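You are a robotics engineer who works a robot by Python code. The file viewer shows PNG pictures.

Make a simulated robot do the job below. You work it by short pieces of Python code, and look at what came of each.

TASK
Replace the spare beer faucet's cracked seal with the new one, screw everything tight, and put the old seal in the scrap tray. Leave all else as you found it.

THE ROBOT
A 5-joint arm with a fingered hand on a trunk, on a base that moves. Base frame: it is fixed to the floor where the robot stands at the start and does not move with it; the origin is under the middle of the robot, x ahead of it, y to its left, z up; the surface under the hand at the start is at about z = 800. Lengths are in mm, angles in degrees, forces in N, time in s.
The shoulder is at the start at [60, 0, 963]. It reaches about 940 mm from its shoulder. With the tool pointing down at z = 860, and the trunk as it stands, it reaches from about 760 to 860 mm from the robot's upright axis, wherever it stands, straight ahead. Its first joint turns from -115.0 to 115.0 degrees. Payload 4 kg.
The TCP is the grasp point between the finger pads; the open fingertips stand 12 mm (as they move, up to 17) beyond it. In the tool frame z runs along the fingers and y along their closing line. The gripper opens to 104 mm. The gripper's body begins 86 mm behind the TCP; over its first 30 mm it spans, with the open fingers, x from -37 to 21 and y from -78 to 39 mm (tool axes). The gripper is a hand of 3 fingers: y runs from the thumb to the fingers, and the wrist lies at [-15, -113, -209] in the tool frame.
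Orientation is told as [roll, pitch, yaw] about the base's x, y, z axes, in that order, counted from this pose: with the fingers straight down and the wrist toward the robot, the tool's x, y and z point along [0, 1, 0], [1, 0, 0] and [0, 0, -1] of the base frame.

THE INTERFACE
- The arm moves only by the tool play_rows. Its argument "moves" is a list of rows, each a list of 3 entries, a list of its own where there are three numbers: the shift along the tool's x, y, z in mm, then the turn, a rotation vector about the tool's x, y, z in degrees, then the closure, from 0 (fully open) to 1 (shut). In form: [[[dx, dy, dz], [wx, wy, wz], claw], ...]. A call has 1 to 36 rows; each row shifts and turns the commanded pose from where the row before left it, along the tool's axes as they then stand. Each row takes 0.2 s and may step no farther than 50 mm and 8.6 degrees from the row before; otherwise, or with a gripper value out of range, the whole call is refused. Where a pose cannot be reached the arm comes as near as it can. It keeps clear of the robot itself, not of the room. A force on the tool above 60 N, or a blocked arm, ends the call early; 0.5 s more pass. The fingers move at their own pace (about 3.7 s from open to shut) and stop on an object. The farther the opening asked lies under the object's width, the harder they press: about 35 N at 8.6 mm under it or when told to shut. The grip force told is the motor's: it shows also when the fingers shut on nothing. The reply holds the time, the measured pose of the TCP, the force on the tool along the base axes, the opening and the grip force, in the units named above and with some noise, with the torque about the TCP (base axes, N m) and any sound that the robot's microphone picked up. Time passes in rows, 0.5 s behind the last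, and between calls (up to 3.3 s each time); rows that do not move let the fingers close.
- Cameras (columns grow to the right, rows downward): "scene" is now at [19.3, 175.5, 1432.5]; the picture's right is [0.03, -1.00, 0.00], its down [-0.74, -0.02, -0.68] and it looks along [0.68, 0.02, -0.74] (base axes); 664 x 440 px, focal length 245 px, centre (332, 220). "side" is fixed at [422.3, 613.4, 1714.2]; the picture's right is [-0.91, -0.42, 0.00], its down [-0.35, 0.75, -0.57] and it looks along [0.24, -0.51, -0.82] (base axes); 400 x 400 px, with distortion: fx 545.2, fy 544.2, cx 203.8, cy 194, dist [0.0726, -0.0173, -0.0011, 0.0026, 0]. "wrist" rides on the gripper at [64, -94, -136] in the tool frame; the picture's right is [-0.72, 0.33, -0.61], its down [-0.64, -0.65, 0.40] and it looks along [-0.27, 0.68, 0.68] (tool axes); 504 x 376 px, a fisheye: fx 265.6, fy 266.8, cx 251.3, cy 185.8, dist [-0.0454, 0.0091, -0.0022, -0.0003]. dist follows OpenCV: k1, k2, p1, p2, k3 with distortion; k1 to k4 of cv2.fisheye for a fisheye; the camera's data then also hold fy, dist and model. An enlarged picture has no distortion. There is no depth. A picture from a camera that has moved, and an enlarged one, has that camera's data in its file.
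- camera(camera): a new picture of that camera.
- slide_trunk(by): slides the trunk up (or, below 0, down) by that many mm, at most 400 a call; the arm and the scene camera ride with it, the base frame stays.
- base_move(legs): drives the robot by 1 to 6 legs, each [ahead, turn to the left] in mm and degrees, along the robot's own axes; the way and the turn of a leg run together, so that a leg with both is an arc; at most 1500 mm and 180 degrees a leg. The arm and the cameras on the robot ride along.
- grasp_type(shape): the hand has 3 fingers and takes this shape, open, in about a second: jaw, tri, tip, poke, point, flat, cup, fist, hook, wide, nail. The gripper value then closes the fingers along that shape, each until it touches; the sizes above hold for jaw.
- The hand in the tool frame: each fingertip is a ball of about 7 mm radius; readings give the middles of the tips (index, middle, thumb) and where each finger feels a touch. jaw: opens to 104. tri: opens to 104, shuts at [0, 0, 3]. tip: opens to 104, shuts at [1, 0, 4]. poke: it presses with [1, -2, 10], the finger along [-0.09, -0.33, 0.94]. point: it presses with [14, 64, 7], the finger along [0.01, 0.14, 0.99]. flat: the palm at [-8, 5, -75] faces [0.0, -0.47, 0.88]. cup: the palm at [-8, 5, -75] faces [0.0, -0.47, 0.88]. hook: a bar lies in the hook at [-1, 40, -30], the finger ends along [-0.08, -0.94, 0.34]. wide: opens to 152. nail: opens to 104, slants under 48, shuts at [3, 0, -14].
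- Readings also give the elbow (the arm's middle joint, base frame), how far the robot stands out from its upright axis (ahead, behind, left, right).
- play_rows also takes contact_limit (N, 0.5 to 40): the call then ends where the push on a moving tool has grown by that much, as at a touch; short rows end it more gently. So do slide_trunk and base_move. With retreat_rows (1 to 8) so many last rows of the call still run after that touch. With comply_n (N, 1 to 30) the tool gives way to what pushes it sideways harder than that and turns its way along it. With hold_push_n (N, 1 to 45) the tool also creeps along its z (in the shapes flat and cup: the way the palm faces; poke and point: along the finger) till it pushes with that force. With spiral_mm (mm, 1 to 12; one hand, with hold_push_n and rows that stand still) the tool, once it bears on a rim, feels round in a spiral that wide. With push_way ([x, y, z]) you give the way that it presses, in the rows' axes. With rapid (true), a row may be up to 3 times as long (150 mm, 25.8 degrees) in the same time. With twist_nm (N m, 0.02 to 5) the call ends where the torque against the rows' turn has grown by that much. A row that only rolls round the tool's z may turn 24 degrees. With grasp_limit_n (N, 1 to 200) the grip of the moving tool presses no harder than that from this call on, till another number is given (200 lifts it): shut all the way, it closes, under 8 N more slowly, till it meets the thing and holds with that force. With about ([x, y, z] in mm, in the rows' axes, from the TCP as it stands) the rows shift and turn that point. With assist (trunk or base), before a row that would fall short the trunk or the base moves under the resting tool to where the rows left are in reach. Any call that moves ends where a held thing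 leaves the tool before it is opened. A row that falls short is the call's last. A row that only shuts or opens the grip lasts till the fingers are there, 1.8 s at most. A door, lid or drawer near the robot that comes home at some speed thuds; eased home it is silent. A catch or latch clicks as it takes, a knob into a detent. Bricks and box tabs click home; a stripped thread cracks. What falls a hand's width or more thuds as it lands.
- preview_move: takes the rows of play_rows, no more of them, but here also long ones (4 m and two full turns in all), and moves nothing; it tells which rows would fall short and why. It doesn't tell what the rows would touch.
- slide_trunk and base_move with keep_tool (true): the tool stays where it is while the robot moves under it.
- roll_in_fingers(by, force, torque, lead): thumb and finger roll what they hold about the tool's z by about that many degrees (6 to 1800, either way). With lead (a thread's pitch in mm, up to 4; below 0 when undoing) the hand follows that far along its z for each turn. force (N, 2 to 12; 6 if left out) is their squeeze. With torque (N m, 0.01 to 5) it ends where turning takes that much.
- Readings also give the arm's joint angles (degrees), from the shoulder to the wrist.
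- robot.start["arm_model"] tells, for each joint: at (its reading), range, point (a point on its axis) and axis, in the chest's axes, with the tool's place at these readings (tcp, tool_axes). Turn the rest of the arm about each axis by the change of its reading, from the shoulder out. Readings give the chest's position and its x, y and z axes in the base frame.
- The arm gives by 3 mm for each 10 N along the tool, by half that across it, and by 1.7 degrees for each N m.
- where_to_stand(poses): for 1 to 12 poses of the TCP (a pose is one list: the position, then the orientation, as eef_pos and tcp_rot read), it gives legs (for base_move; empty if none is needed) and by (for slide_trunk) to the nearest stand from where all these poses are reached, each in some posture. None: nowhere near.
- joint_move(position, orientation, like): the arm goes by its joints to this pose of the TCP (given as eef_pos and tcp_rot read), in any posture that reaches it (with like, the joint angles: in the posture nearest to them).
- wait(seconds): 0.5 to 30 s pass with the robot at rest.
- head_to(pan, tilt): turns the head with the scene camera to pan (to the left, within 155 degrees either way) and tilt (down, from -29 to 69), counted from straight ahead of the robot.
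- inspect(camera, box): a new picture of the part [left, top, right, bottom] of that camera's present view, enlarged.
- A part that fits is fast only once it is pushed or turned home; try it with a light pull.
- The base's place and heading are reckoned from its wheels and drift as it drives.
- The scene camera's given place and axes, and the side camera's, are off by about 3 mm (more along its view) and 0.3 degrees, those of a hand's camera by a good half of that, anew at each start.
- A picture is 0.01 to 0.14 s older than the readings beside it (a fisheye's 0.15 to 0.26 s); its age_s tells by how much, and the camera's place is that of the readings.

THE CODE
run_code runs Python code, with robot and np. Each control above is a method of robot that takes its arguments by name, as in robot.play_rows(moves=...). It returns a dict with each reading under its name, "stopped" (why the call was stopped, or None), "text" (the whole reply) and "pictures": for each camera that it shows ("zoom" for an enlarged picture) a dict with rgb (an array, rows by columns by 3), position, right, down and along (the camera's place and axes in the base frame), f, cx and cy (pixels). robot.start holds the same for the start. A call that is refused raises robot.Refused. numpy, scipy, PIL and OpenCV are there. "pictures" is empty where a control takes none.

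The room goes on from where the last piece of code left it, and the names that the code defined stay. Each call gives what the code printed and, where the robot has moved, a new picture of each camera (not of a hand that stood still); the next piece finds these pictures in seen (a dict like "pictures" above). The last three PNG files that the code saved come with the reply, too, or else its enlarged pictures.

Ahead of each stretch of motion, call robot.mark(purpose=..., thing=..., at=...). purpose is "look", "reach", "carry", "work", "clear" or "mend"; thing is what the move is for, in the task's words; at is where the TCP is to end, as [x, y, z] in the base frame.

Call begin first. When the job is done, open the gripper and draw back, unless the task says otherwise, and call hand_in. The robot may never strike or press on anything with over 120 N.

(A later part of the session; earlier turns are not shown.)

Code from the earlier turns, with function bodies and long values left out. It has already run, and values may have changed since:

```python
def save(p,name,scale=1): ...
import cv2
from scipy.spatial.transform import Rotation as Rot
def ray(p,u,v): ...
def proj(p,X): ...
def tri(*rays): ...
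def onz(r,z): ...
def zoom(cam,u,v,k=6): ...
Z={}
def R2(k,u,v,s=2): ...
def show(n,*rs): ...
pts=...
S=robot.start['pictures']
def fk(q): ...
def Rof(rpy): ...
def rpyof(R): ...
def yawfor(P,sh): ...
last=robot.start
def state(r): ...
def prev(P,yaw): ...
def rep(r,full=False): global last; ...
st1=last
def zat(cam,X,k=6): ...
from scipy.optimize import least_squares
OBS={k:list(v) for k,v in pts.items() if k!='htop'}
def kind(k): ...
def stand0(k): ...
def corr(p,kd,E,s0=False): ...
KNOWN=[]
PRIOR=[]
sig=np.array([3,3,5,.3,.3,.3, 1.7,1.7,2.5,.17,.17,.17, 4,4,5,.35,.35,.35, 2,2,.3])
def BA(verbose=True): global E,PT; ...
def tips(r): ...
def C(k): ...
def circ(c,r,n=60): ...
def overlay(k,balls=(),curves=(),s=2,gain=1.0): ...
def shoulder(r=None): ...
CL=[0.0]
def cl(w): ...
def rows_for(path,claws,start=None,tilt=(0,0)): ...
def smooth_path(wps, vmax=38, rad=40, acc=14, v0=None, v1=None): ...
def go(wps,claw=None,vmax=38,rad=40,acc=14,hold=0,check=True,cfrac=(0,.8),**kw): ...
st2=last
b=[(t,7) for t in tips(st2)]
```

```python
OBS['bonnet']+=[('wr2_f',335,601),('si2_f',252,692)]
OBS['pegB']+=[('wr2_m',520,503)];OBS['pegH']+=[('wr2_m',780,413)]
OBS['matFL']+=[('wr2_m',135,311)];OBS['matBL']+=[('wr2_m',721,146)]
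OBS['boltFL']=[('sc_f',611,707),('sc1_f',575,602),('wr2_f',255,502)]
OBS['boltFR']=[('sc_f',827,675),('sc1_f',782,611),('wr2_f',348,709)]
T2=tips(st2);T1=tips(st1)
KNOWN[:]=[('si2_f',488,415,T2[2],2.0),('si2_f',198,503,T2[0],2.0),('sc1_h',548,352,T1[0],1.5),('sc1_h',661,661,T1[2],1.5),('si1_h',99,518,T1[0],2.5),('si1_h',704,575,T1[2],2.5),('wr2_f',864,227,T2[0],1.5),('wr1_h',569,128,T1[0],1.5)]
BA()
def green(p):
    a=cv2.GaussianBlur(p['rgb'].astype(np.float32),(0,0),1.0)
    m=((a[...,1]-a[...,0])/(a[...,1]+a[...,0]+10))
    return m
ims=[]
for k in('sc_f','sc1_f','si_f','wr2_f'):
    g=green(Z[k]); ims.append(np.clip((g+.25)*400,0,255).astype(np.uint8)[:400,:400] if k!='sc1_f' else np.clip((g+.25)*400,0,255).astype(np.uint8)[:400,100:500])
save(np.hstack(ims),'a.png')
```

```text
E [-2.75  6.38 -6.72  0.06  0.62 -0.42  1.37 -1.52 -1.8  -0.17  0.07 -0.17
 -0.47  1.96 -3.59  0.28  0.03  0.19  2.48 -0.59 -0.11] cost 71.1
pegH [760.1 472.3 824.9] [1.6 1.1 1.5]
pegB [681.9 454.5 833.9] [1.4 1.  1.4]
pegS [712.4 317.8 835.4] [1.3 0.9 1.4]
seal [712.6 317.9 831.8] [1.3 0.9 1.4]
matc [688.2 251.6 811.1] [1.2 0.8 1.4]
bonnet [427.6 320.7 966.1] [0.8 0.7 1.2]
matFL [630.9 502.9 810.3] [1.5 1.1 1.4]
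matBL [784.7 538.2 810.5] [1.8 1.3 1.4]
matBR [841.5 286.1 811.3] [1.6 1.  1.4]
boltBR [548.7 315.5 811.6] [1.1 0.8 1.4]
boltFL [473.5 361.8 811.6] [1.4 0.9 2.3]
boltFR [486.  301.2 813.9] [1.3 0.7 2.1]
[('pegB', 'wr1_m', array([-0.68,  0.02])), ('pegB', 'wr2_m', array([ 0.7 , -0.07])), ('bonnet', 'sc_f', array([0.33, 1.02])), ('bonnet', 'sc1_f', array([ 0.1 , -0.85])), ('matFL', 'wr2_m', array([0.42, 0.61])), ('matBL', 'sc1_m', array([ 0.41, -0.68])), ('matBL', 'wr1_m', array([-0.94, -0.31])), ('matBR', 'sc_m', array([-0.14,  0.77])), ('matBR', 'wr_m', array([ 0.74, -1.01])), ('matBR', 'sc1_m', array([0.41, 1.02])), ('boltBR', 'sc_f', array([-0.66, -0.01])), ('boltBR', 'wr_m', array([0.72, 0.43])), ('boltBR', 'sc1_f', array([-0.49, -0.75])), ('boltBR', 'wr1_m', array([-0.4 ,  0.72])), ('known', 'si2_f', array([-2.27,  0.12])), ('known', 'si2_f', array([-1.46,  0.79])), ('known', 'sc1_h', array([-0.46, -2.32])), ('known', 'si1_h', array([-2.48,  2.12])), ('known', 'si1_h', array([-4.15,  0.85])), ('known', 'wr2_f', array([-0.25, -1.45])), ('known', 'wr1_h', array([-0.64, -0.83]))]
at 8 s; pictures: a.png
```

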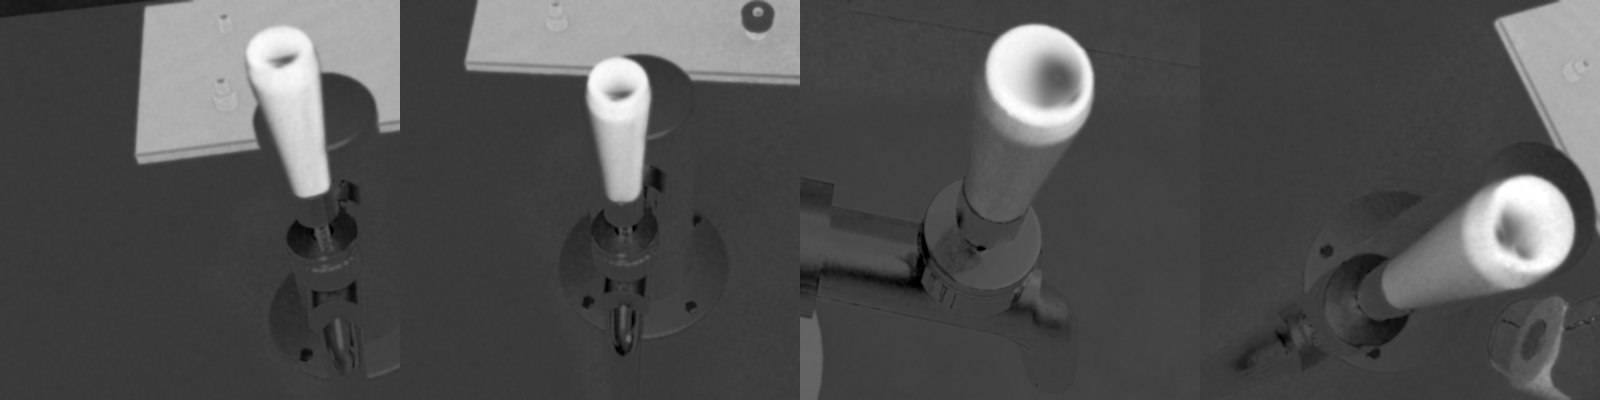

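```python
def hmask(k,seed,thr=-0.02):
    p=Z[k];a=cv2.GaussianBlur(cv2.resize(p['rgb'],None,fx=2,fy=2,interpolation=cv2.INTER_CUBIC).astype(np.float32),(0,0),1.2)
    g=(a[...,1]-a[...,0])/(a[...,1]+a[...,0]+10)
    m=((g>thr)&(a[...,1]>a[...,2]*1.15)).astype(np.uint8)
    m=cv2.morphologyEx(m,cv2.MORPH_OPEN,np.ones((5,5),np.uint8))
    n,l=cv2.connectedComponents(m);m=(l==l[int(seed[1]),int(seed[0])]).astype(np.uint8)
    c=max(cv2.findContours(m,cv2.RETR_EXTERNAL,cv2.CHAIN_APPROX_NONE)[0],key=len)[:,0]+.5
    return c
HC={'sc_f':hmask('sc_f',(600,250),.08),'sc1_f':hmask('sc1_f',(640,280),.08),'si_f':hmask('si_f',(420,150),-.04),'wr2_f':hmask('wr2_f',(500,520),-.02)}
th=np.radians(np.arange(0,360,6));ND=np.stack([np.cos(th),np.sin(th)],1)
def hmodel(h):
    z0,r0,z1,r1,z2,r2,z3,r3=h
    pr=[(z0,r0),(z1,r1)]+[(z2+(z3-z2)*np.sin(t),r3+(r2-r3)*np.cos(t)) for t in np.linspace(0,np.pi/2,7)]
    return np.vstack([circ([0,0,z],r,49) for z,r in pr])
def hres(q,c,M):
    u=proj(q,M)*2;d=(M.mean(0)-q['position'])@q['along']
    return ((u@ND.T).max(0)-(c@ND.T).max(0))*d/q['f']/2
HP=np.array([26,9,92,13.5,103,13,112,4.])
def BA(verbose=True):
    global E,PT,HP,PE,FS
    names=list(OBS)
    X0=np.array([PT[n] if n in PT else tri(*[R2(*a[:3]) for a in OBS[n]])[0] for n in names])
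    groups=sorted({a[0].split('_')[0] for n in names for a in OBS[n] if a[0][:2]=='wr'}|{'sc'})
    nG=len(groups)
    def res(x,lab=None):
        E=x[:21];h=x[21:29];pe=dict(zip(groups,x[29:29+6*nG].reshape(-1,6)))
        X=dict(zip(names,x[29+6*nG:].reshape(-1,3)));out=list(E/sig);cache={}
        for g in groups: out.extend(pe[g]/np.array([.4,.4,.4,.07,.07,.07]))
        out.extend((h-[26,9,92,13.5,103,13,112,4.])/6)
        def cam(k):
            if k not in cache:
                e=E.copy();g=k.split('_')[0]
                if g in pe: e[6*kind(k):6*kind(k)+6]+=pe[g]
                cache[k]=corr(Z[k],kind(k),e,stand0(k))
            return cache[k]
        def one(k,u,v,P,s,n):
            q=cam(k);d=(P-q['position'])@q['along']
            e=(proj(q,P)[0]-[u/2,v/2])*d/q['f']; out.extend(e/s)
            if lab is not None: lab.append((n,k,e.round(2)))
        for n in names:
            for a in OBS[n]: one(a[0],a[1],a[2],X[n],a[3] if len(a)>3 else 0.4,n)
        for k,u,v,P,s in KNOWN: one(k,u,v,np.array(P),s,'known')
        M=hmodel(h)+X['bonnet']
        for k,c in HC.items():
            e=hres(cam(k),c,M);out.extend(e/1.0)
            if lab is not None: print(k,'outline rms',np.sqrt((e**2).mean()).round(2))
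        zs=np.array([X[n][2] for n in('matc','matFL','matBL','matBR')]);out.extend((zs-zs.mean())/.3)
        zs=np.array([X[n][2] for n in('boltBR','boltFL','boltFR')]);out.extend((zs-zs.mean())/.3)
        for n,ax,val,s in PRIOR: out.append((X[n][ax]-val)/s)
        return np.array(out)
    s=least_squares(res,np.r_[E,HP,np.zeros(6*nG),X0.ravel()],diff_step=None,max_nfev=25)
    E=s.x[:21];HP=s.x[21:29];PE=dict(zip(groups,s.x[29:29+6*nG].reshape(-1,6)));PT=dict(zip(names,s.x[29+6*nG:].reshape(-1,3)))
    sd=np.sqrt(np.diag(np.linalg.inv(s.jac.T@s.jac)))[29+6*nG:].reshape(-1,3)
    if verbose:
        print('E',E.round(2),'cost',round(s.cost,1),'HP',HP.round(1))
        for n,d in zip(names,sd): print(n,PT[n].round(1),d.round(1))
        lab=[];res(s.x,lab);print([(l[0],l[1],*l[2].tolist()) for l in lab if np.abs(l[2]).max()>.7])
BA()
def hc(k):
    return overlay(k,[],[hmodel(HP)+PT['bonnet'],circ(PT['bonnet'],16),circ(PT['bonnet']+[0,0,-22],16),circ(PT['bonnet']+[0,0,10],9)],gain=1.5)
save(hc('wr2_f'),'a.png');save(hc('sc_f'),'b.png')
```

```text
E [ 0.99  2.65 -5.07 -0.12  0.29 -0.18  2.46 -1.58  0.88  0.03 -0.13 -0.11
 -0.22  1.05 -0.85  0.1  -0.15  0.05  1.26  0.1  -0.06] cost 40.8 HP [ 33.3   8.3  95.4  14.1 109.   14.  116.7   7.6]
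pegH [760.3 474.8 824.7] [1.7 1.2 2.1]
pegB [682.2 456.8 833.8] [1.5 1.1 2. ]
pegS [713.5 320.3 833.9] [1.5 0.9 2. ]
seal [713.7 320.4 830.3] [1.5 0.9 2. ]
matc [689.4 254.  809.7] [1.4 0.8 2.1]
bonnet [429.2 322.  965.9] [0.9 0.7 1.4]
matFL [631.5 505.6 809.7] [1.5 1.3 2.1]
matBL [785.3 541.3 809.8] [1.9 1.5 2.1]
matBR [842.4 288.9 809.8] [1.9 1.  2.1]
boltBR [549.7 317.7 810.2] [1.2 0.8 2. ]
boltFL [475.1 364.5 810.2] [1.1 0.9 2. ]
boltFR [488.8 303.9 810.3] [1.1 0.8 2. ]
sc_f outline rms 0.23
sc1_f outline rms 0.25
si_f outline rms 0.3
wr2_f outline rms 0.16
[('known', 'sc1_h', -0.46, -1.76), ('known', 'si1_h', -1.62, -0.76), ('known', 'wr2_f', -0.89, -0.41)]
at 8 s; pictures: a.png, b.png
```

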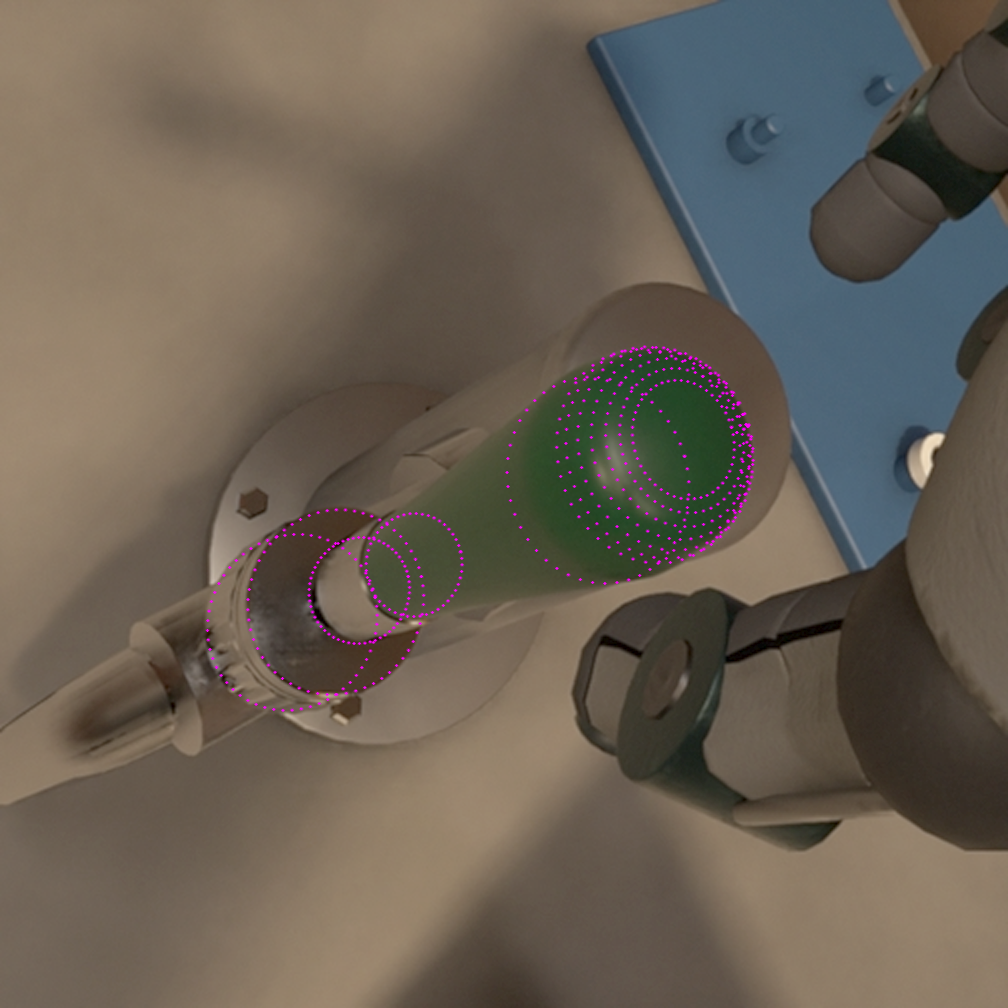

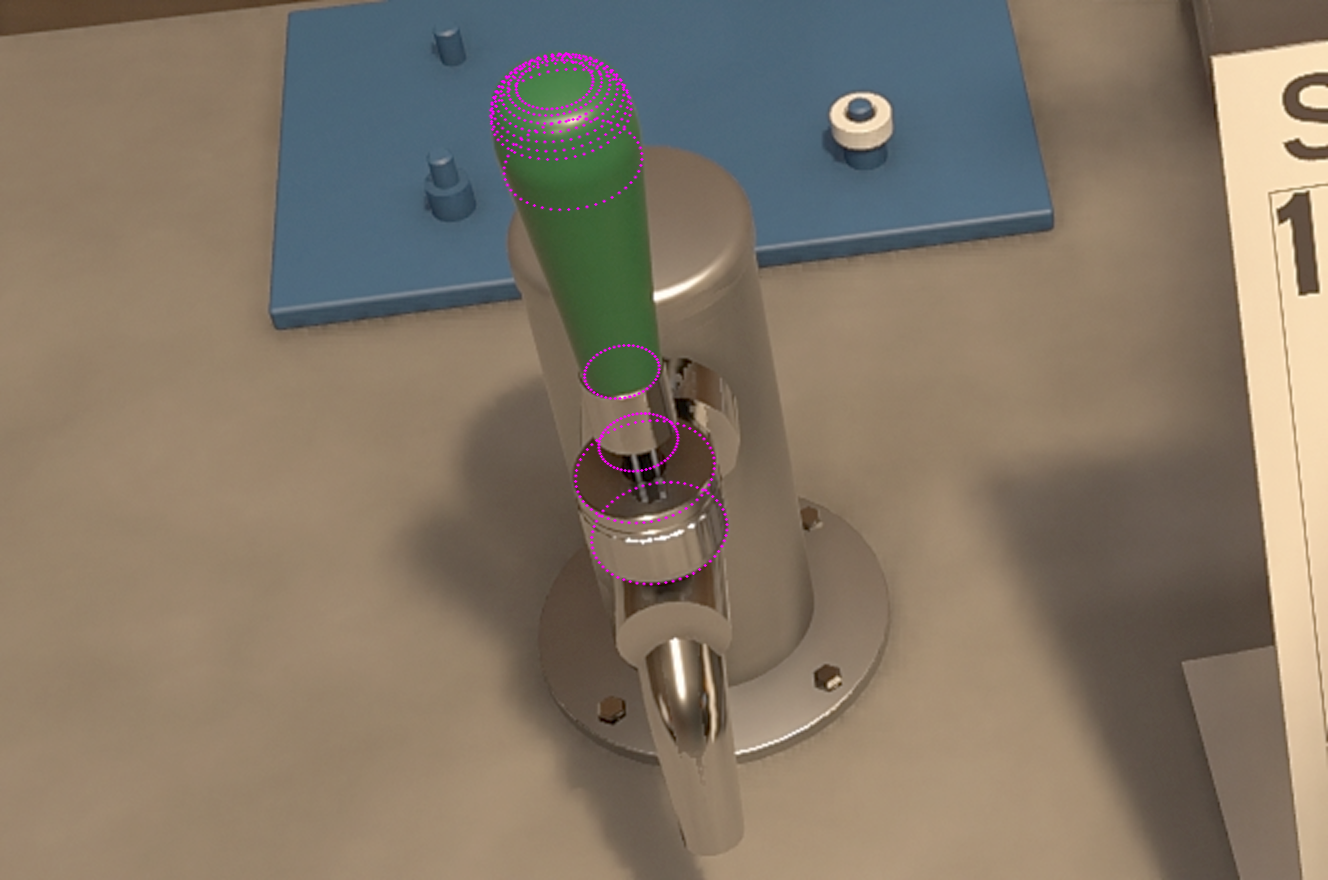

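```python
FX=np.array([429.5,321.7])
robot.mark(purpose='reach',thing='faucet handle',at=[*FX,1070])
go([[*FX,1070]],claw=cl(38),hold=3)
def grip(c,lim=None,n=3,**kw):
    CL[0]=c
    if lim: kw['grasp_limit_n']=lim
    return rep(robot.play_rows(moves=[[[0,0,0],[0,0,0],c]]*n,**kw))
st3=last
Z['wr3_f']=robot.inspect(camera='wrist',box=[140,165,310,310])['pictures']['zoom']
Z['si3_f']=zoom('side',300,315,4)
b=[(t,7) for t in tips(st3)]
save(overlay('wr3_f',b,[circ(PT['bonnet'],16),hmodel(HP)+PT['bonnet']],gain=1.5),'a.png')
save(overlay('si3_f',b,[circ(PT['bonnet'],16)],gain=1.5),'b.png')
```

```text
time: 8.9 | eef_pos: [428.1, 322.2, 1070.3] | tcp_rot: [0.1, 0.2, 42.5] | ft_force: [0.1, 0.3, 0.2] | mean force: [0.09, 0.2, 0.01] | wrist_torque: [0.0, 0.02, 0.02] | grip_width: 35.4 | finger_force: 0.0 | fingertips: [[0.2, 25.5, 3.8], [-9.8, -4.0, -47.6], [-0.1, -27.5, 2.5]] | joints allow a turn about the tool's z of: [0.0, 0.0]
at 9 s; pictures: scene, wrist, side, a.png, b.png
```

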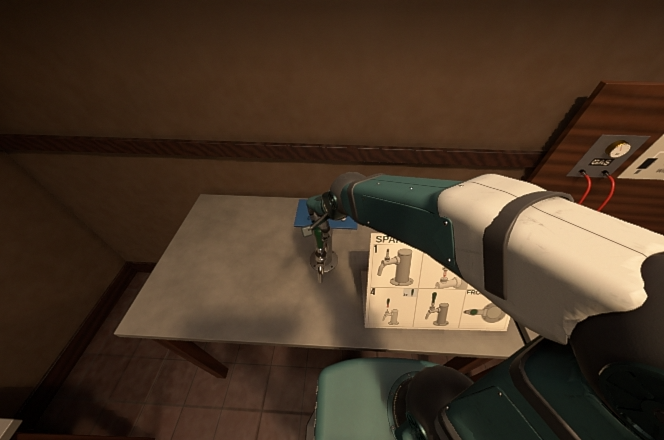

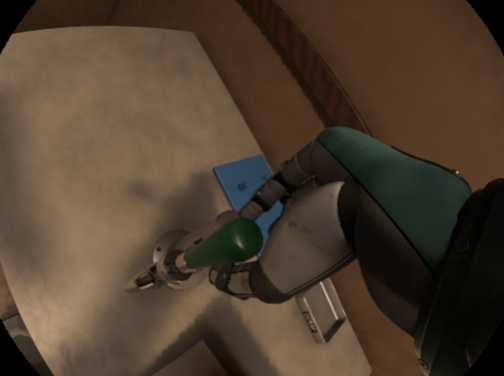

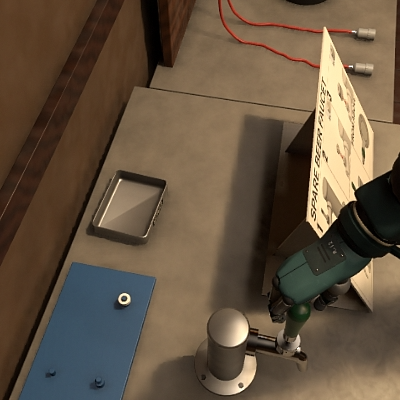

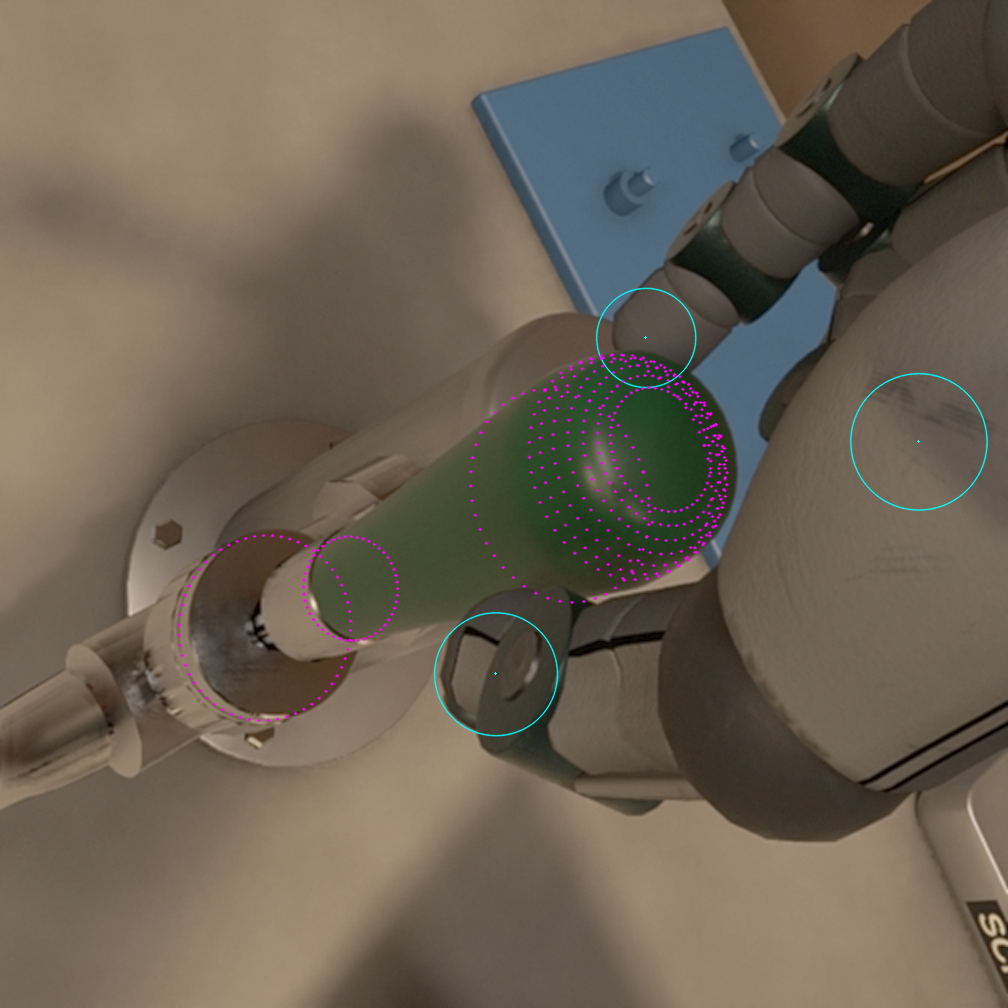

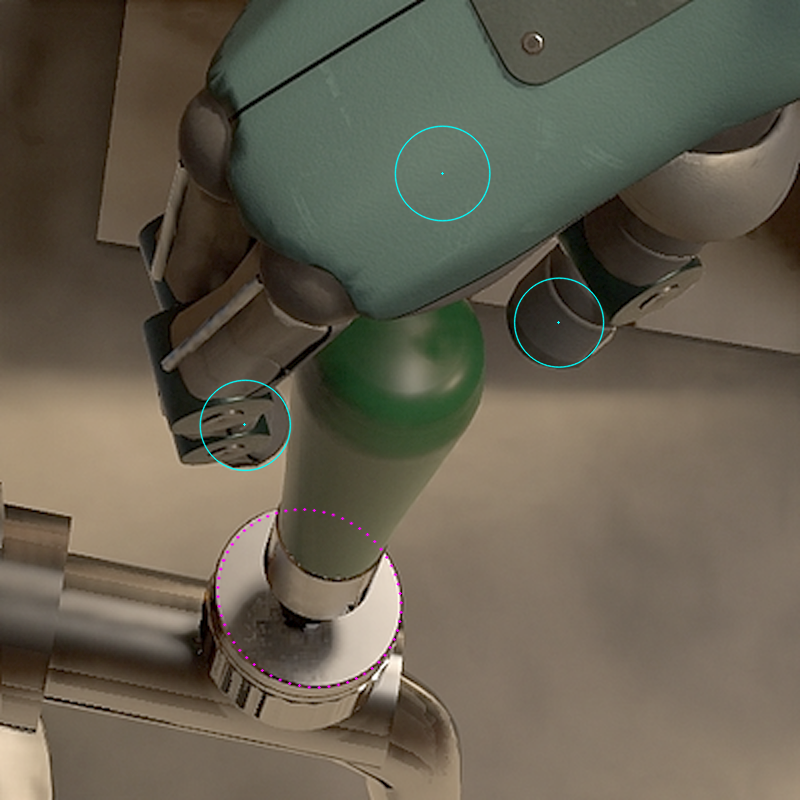

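```python
for i in range(3):
    r=robot.camera(camera='wrist');p=r['pictures']['wrist'];print(r.keys(),p['position'],p['along'],p['right'])
def campose(p):
    R=np.array([p['right'],p['down'],p['along']]).T;U,_,Vt=np.linalg.svd(R);return np.array(p['position']),U@Vt
def fkw(r):
    p,R,_=fk(r['joint angles']);A=np.array(r['chest axes']).T;return np.array(r['chest position'])+A@p,A@R
for r,k in((robot.start,S['wrist']),(st1,Z['wr1_h']),(st2,Z['wr2_f']),(st3,Z['wr3_f'])):
    p,R=state(r);c,Rc=campose(k);pf,Rf=fkw(r)
    print(p,r['tcp_rot'],'fk',pf.round(1),rpyof(Rf).round(2),'cam in tool',(R.T@(c-p)).round(2),Rot.from_matrix(R.T@Rc).as_rotvec(degrees=True).round(2),'| in fk',(Rf.T@(c-pf)).round(2),Rot.from_matrix(Rf.T@Rc).as_rotvec(degrees=True).round(2))
print(robot.preview_move(moves=[[[0,0,0],[0,0,0],CL[0]]]), tips(last))
```

```text
dict_keys(['stopped', 'text', 'taken', 'pictures']) [ 317.2  306.1 1206.6] [ 0.6838  0.2637 -0.6803] [ 0.7279 -0.3103  0.6113]
dict_keys(['stopped', 'text', 'taken', 'pictures']) [ 317.2  306.1 1206.6] [ 0.6838  0.2637 -0.6803] [ 0.7279 -0.3103  0.6113]
dict_keys(['stopped', 'text', 'taken', 'pictures']) [ 317.2  306.1 1206.6] [ 0.6838  0.2637 -0.6803] [ 0.7279 -0.3103  0.6113]
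[ 563.3   23.1 1203. ] [0.5, 0.0, 0.4] fk [ 563.8   24.3 1202.4] [0.48 0.   0.37] cam in tool [  66.34  -94.65 -135.03] [-38.87  47.96 134.42] | in fk [  65.03  -95.24 -135.68] [-38.83  47.98 134.4 ]
[ 611.6  168.9 1202.8] [0.6, 0.0, 14.4] fk [ 610.5  167.7 1202.3] [ 0.48 -0.07 14.32] cam in tool [  63.99  -94.92 -135.04] [-39.    47.87 134.35] | in fk [  64.44  -93.45 -135.81] [-38.79  47.85 134.37]
[ 428.2  319.5 1105.9] [-0.3, -0.2, 42.7] fk [ 428.3  318.1 1105.2] [-0.18  0.   42.69] cam in tool [  64.19  -94.34 -136.47] [-38.6   47.83 134.54] | in fk [  65.58  -93.98 -136.72] [-38.81  48.02 134.41]
[ 428.1  322.2 1070.3] [0.1, 0.2, 42.5] fk [ 429.1  321.3 1069.8] [ 0.12  0.1  42.49] cam in tool [  63.29  -93.12 -135.87] [-38.89  48.04 134.38] | in fk [  64.64  -93.05 -136.49] [-38.86  47.91 134.38]
{'stopped': None, 'text': 'every row is in reach\nfingertips at the last pose, as now bent (base frame): [[448.0, 339.0, 1067.0], [432.0, 312.0, 1119.0], [409.0, 303.0, 1069.0]]', 'every row is in reach': '', 'fingertips at the last pose, as now bent (base frame)': [[448.0, 339.0, 1067.0], [432.0, 312.0, 1119.0], [409.0, 303.0, 1069.0]], 'pictures': {}} [[ 446.75108035  339.57082987 1066.41136639]
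 [ 431.95026712  312.32330967 1117.896496  ]
 [ 407.88317348  303.54497581 1067.89583742]]
at 9 s; pictures: scene, wrist, side
```

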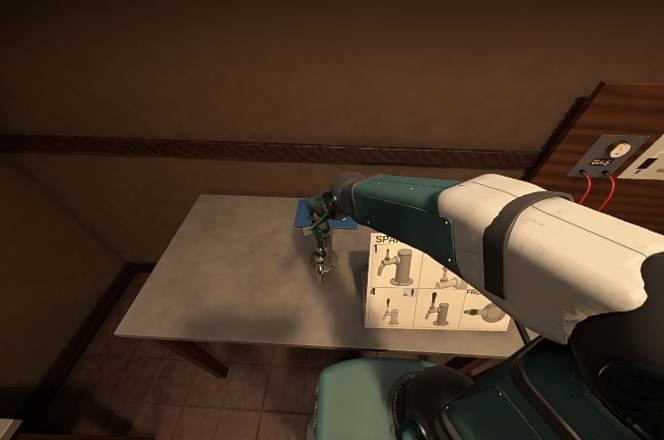

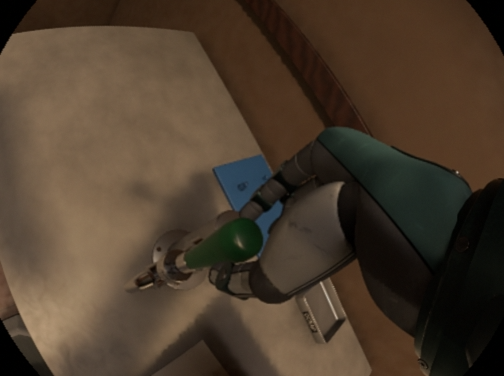

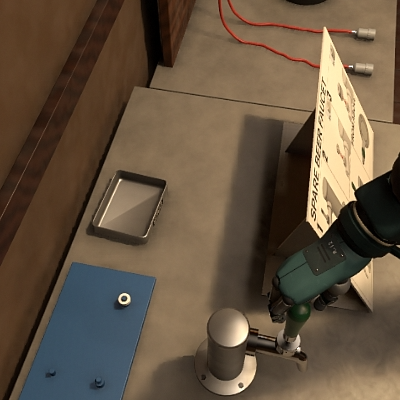

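```python
print(Z['sc1_f']['position'],Z['sc2_f']['position'],seen['scene']['position'],Z['sc1_f']['along'],seen['scene']['along'])
def state(r):
    pf,Rf=fkw(r);U,_,Vt=np.linalg.svd(Rf)
    return 0.7*pf+0.3*np.array(r['eef_pos']),U@Vt
def info():
    p,R=state(last);f=np.array(last.get('mean force',last['ft_force']))
    print('  fused',p.round(1),rpyof(R).round(2),'force in tool',(R.T@f).round(2),'chest',last['chest position'])
robot.mark(purpose='reach',thing='faucet handle',at=[*FX,1070])
grip(1.0,8,n=4);info()
```

```text
[  45.7  183.6 1560.6] [  45.1  183.4 1560.6] [  45.1  183.5 1560.6] [ 0.6503  0.1856 -0.7366] [ 0.6506  0.1855 -0.7364]
time: 10.6 | eef_pos: [428.5, 322.4, 1070.2] | tcp_rot: [0.1, 0.3, 42.5] | ft_force: [1.6, 1.2, -0.6] | mean force: [0.63, 0.48, -0.07] | wrist_torque: [-0.03, -0.02, 0.01] | grip_width: 23.5 | finger_force: 8.0 | fingertips: [[0.0, 19.8, 3.7], [-8.6, -3.5, -54.7], [0.8, -18.6, 3.0]] | touch: [[0.1, 16.3, 4.2], -, [-0.4, -14.4, 3.6]] | joints allow a turn about the tool's z of: [0.0, 0.0]
  fused [ 428.9  321.5 1069.7] [ 0.12  0.21 42.49] force in tool [-0.07  0.79  0.07] chest [69.2, 8.2, 1090.8]
at 11 s; pictures: scene, wrist, side
```

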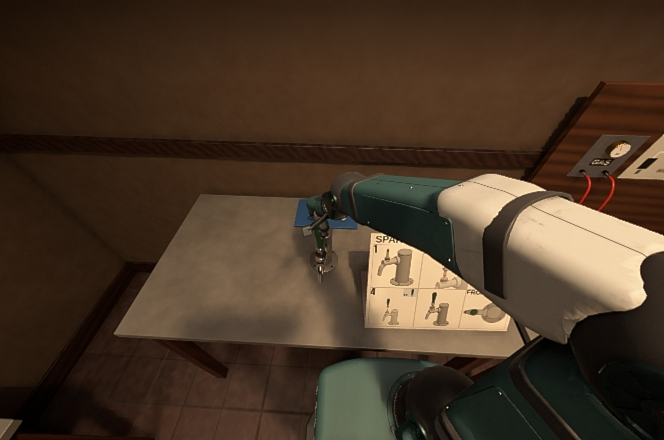

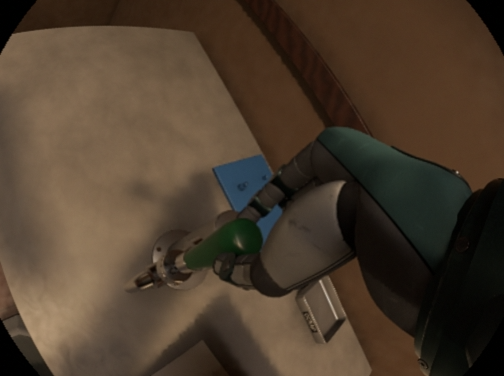

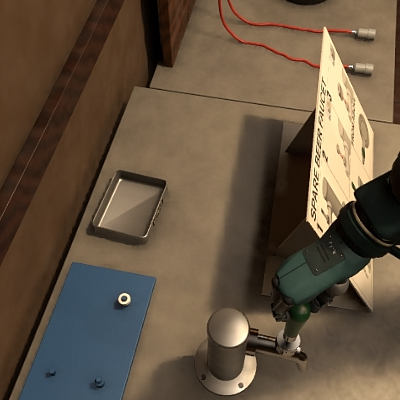

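```python
st4=last
WB=[140,165,310,310]
def wz(box=None): return robot.inspect(camera='wrist',box=box or WB)['pictures']['zoom']
Z['wr4_f']=wz();Z['sc4_f']=zoom('scene',322,252,6);Z['si4_f']=zoom('side',292,333,5)
robot.mark(purpose='work',thing='faucet handle',at=[*FX,1078])
rep(robot.roll_in_fingers(by=-720,force=10,lead=-1.5));info()
Z['wr5_f']=wz();Z['sc5_f']=zoom('scene',322,252,6)
save(np.hstack([Z['sc4_f']['rgb'][:,200:450],Z['sc5_f']['rgb'][:,200:450]]),'a.png',2.5)
save(np.hstack([Z['wr4_f']['rgb'],Z['wr5_f']['rgb']]),'b.png',1.6)
```

```text
time: 11.8 | eef_pos: [428.5, 323.1, 1070.6] | tcp_rot: [0.2, 0.3, 42.5] | ft_force: [0.5, 0.8, -0.5] | mean force: [1.1, 0.91, 0.02] | wrist_torque: [-0.01, 0.02, 0.02] | grip_width: 23.5 | finger_force: 9.8 | fingertips: [[0.0, 19.8, 3.7], [-9.9, -1.9, -57.6], [0.8, -18.6, 3.0]] | touch: [[-0.6, 15.2, 4.2], -, [0.3, -14.0, 3.5]] | fingers rolled: 0.0 | strokes: 0 | stopped: the wrist has no room to roll
  fused [ 428.9  321.9 1069.7] [ 0.12  0.31 42.49] force in tool [-0.07  1.43 -0.03] chest [69.1, 8.2, 1090.8]
at 12 s; pictures: scene, wrist, side, a.png, b.png
```

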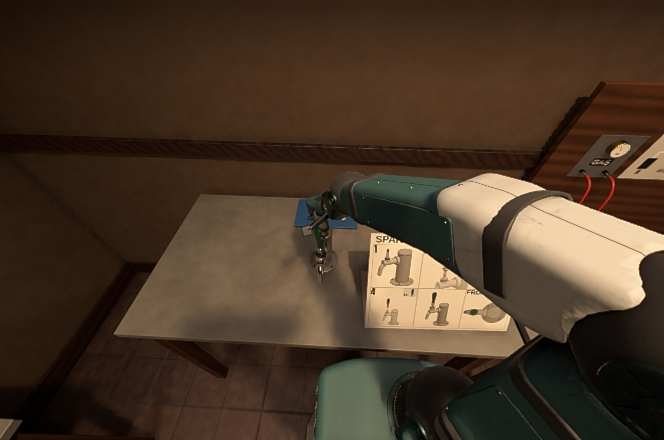

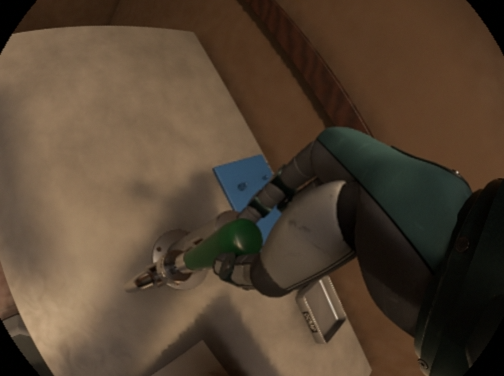

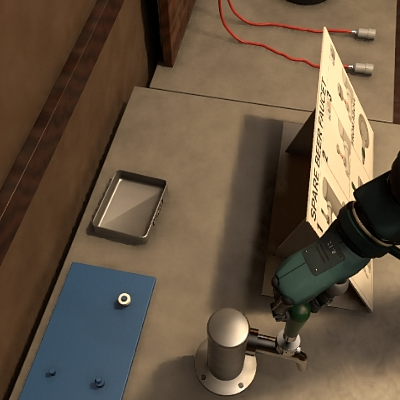

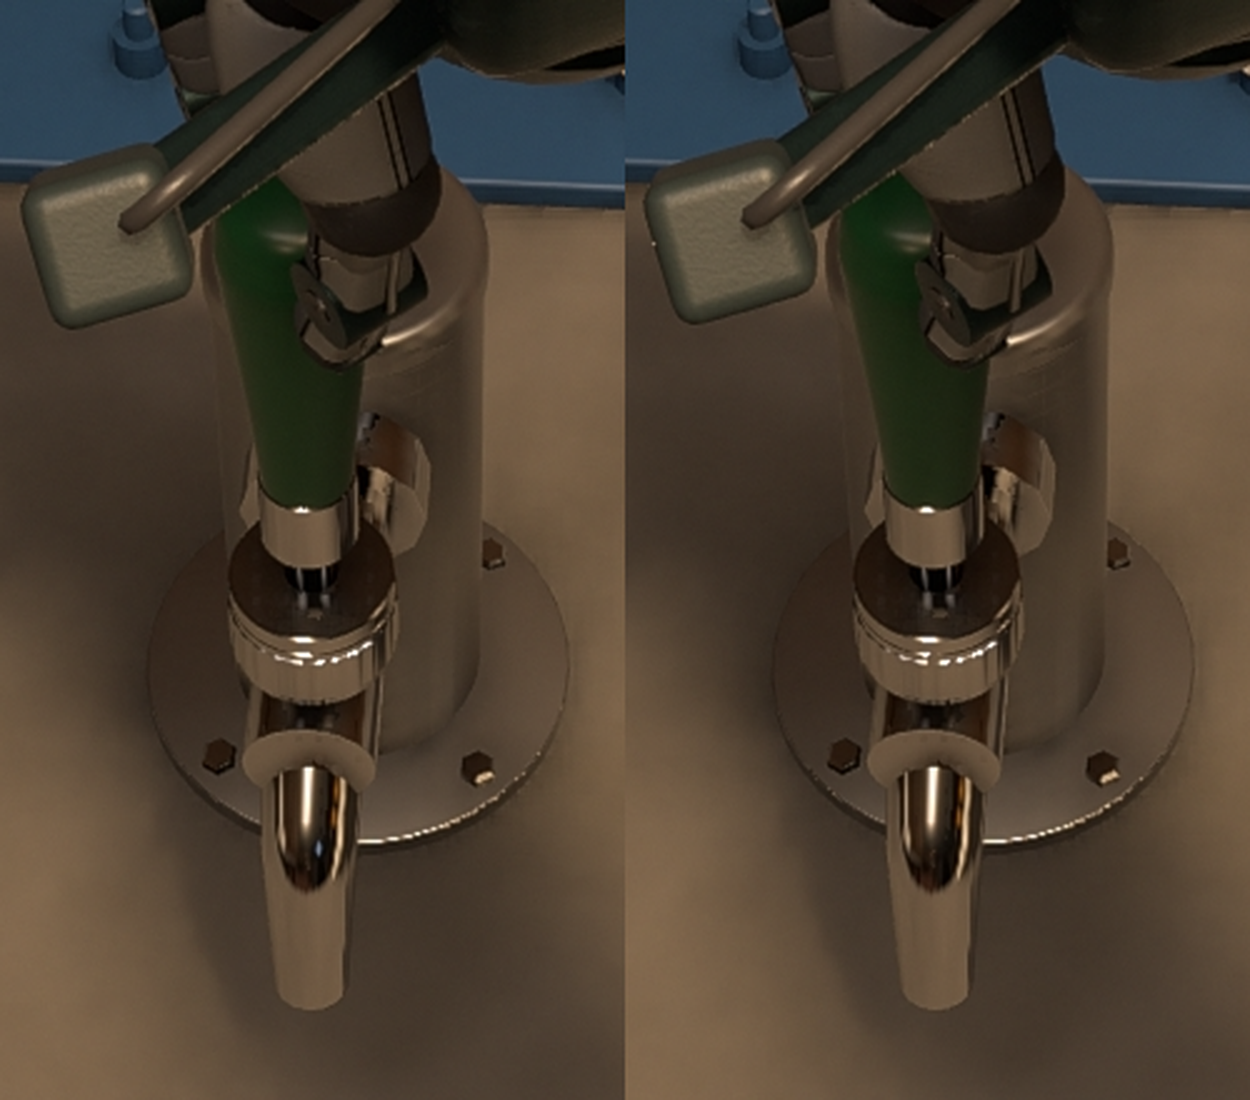

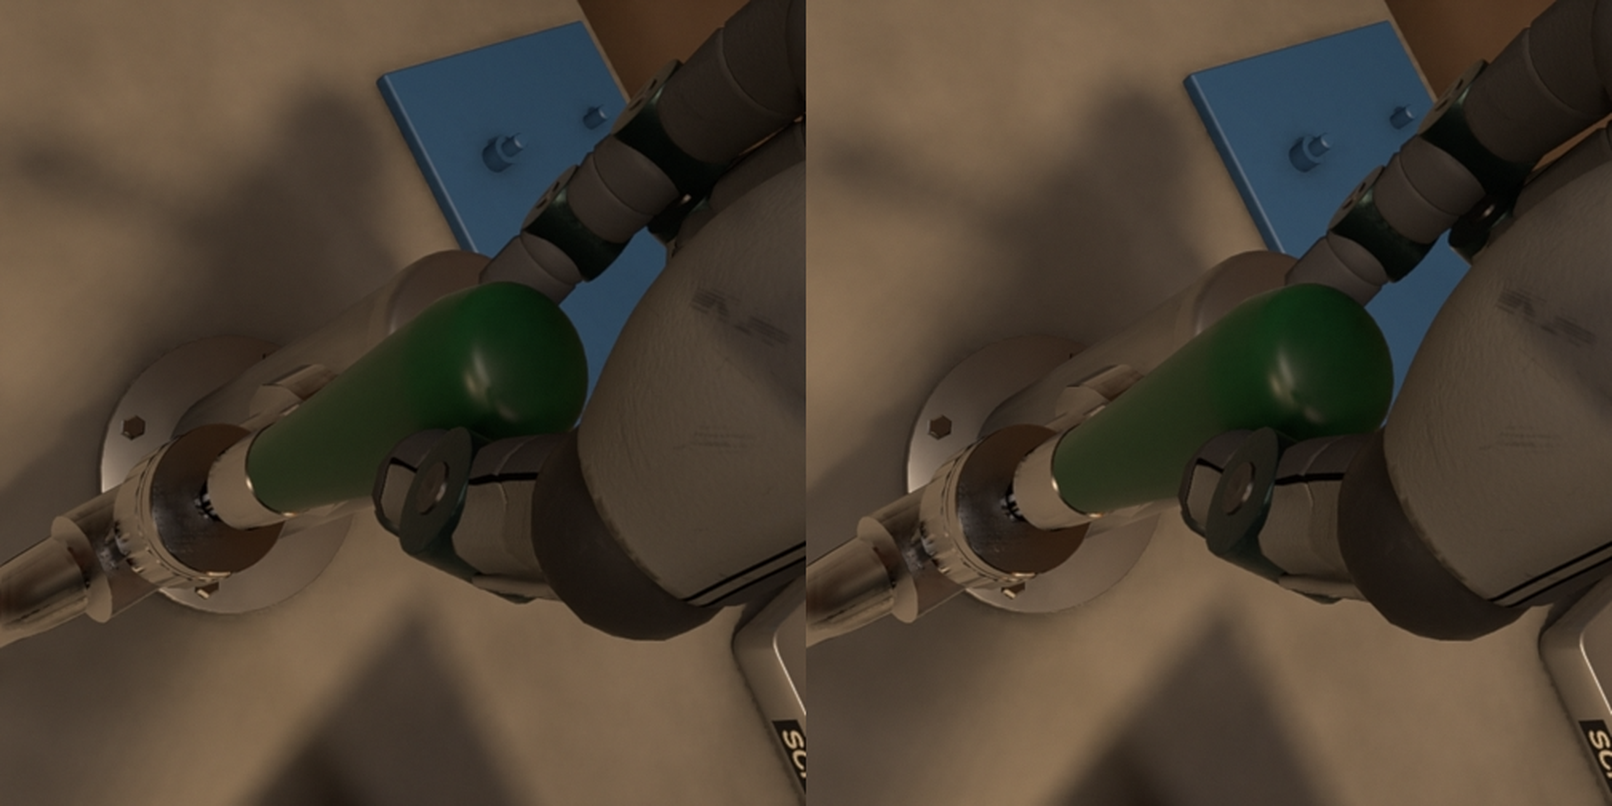

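```python
try:
    rep(robot.roll_in_fingers(by=-90,force=10),True);info()
except robot.Refused as e: print('refused',e)
```

```text
time: 16.8
eef_pos: [428.5, 322.4, 1070.6]
tcp_rot: [0.2, 0.2, 42.5]
ft_force: [0.6, 0.3, -0.1]
wrist_torque: [0.04, 0.04, -0.01]
grip_width: 26.0
finger_force: 0.0
shape: tip
fingertips: [[8.9, 21.8, 5.5], [-9.2, -2.9, -50.6], [-7.3, -21.1, 3.8]]
joint angles: [-28.6, -8.1, 0.0, 129.4, 0.0, 21.9, 0.2]
elbow: [119.2, 15.1, 1430.1]
trunk travel left (down, up): [-605.0, 385.0]
robot x, y, heading: [71.1, 8.3, 14.2]
stands out: [473.0, 286.0, 326.0, 326.0]
chest position: [69.0, 8.1, 1090.8]
chest axes: [[0.9701, 0.2425, 0.0], [-0.2425, 0.9701, -0.0002], [-0.0001, 0.0001, 1.0]]
head pan, tilt: [1.9, 47.4]
fingers rolled: -48.0
strokes: 2
stopped: it turns too hard, or the strokes slip, at about 0.19 N m
  fused [ 428.9  321.5 1070.3] [ 0.12  0.2  42.48] force in tool [-0.18  0.65  0.1 ] chest [69.0, 8.1, 1090.8]
at 17 s; pictures: scene, wrist, side
```

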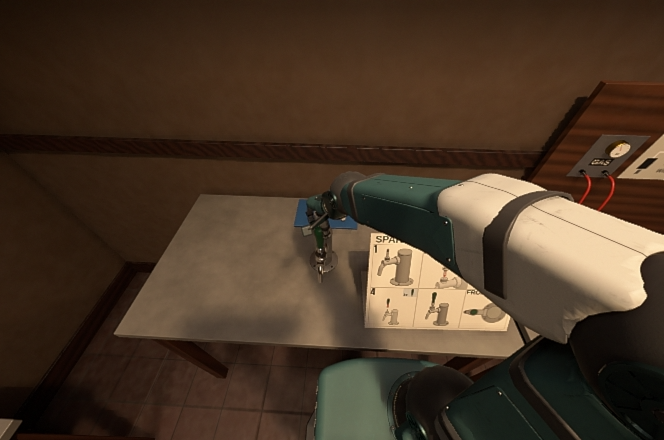

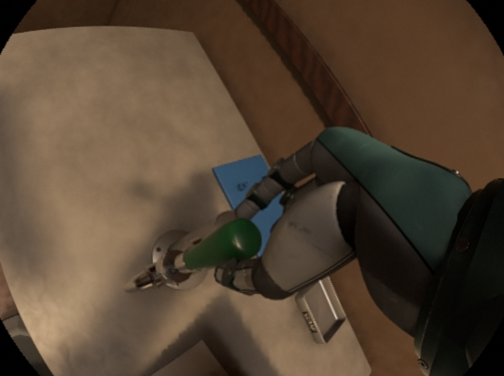

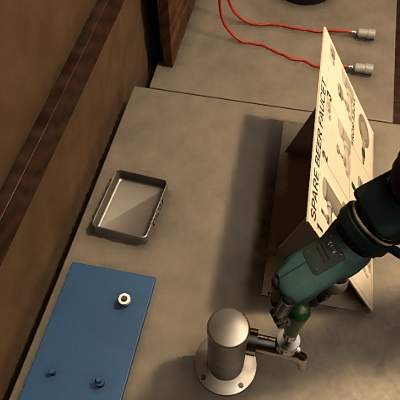

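```python
PC=np.array([0,0.6,3.7])   # pinch centre in the tool frame
def ikpinch(Pc,yaw,q0=None):
    A=np.array(last['chest axes']).T;c=np.array(last['chest position'])
    q0=np.array(q0 if q0 is not None else last['joint angles'],float);idx=[0,1,3,5,6]
    yd=np.array([np.cos(np.radians(yaw)),np.sin(np.radians(yaw)),0])
    def f(x,o=False):
        q=q0.copy();q[idx]=x;p,R,_=fk(q);p=c+A@p;R=A@R
        if o:
            U,_,Vt=np.linalg.svd(R);return p,U@Vt,q
        return np.r_[p+R@PC-Pc,200*(R[:,1]-yd)]
    return f(least_squares(f,q0[idx]).x,True)
def pinch():
    p,R=state(last);return p+R@PC,np.degrees(np.arctan2(R[1,1],R[0,1]))
def rows_pinch(seq):
    p,R=state(last);rows=[];q=None
    for Pc,yaw,c in seq:
        P,Rt,q=ikpinch(np.array(Pc,float),yaw,q)
        rows.append([[float(x) for x in R.T@(P-p)],[float(x) for x in Rot.from_matrix(R.T@Rt).as_rotvec(degrees=True)],float(c)]);p,R=P,Rt
    return rows
def play(rows,**kw):
    t=robot.preview_move(moves=rows)['text']
    if not t.startswith('every row'): print(t); return None
    CL[0]=rows[-1][2];r=rep(robot.play_rows(moves=rows,**kw));info();return r
Pc,Y0=pinch();print(Pc,Y0)
for d in(-30,-20,-10,0,10,20,30):
    p,R,q=ikpinch(Pc,Y0+d);print(d,p.round(1),rpyof(R).round(1),q.round(1))
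rows=rows_pinch([(Pc,Y0+d,cl(37)) for d in(0,-3,-8,-14,-19,-22)])
print(robot.preview_move(moves=rows)['text'])
Z['wr6_f']=wz();save(np.hstack([Z['wr5_f']['rgb'],Z['wr6_f']['rgb']]),'b.png',1.6)
```

```text
[ 429.33250327  321.94528495 1066.59301168] 42.47950339796867
-30 [ 429.1  320.4 1070. ] [23.3 -0.  12.5] [-26.1 -11.9   0.  137.2   0.   11.9  35.6]
-20 [ 429.1  320.9 1070.2] [14.5 -0.  22.5] [-26.9 -10.1   0.  133.2   0.   17.5  23.3]
-10 [ 429.1  321.2 1070.3] [ 7.1 -0.  32.5] [-27.7  -8.8   0.  130.8   0.   20.5  11.6]
0 [ 428.9  321.5 1070.3] [ 0.2 -0.  42.5] [-28.6  -8.2   0.  129.5   0.   21.6   0.3]
10 [ 428.6  321.7 1070.3] [-6.7 -0.  52.5] [-29.7  -8.2   0.  129.5   0.   21.2 -11. ]
20 [ 428.3  321.8 1070.2] [-13.9  -0.   62.5] [-30.7  -8.9   0.  130.7   0.   19.  -22.4]
30 [ 427.8  321.8 1070. ] [-22.2  -0.   72.5] [-31.8 -10.3   0.  133.4   0.   14.6 -34.1]
every row is in reach
fingertips at the last pose, as now bent (base frame): [[449.0, 335.0, 1068.0], [434.0, 300.0, 1115.0], [410.0, 310.0, 1066.0]]
at 17 s; pictures: scene, wrist, side, b.png
```

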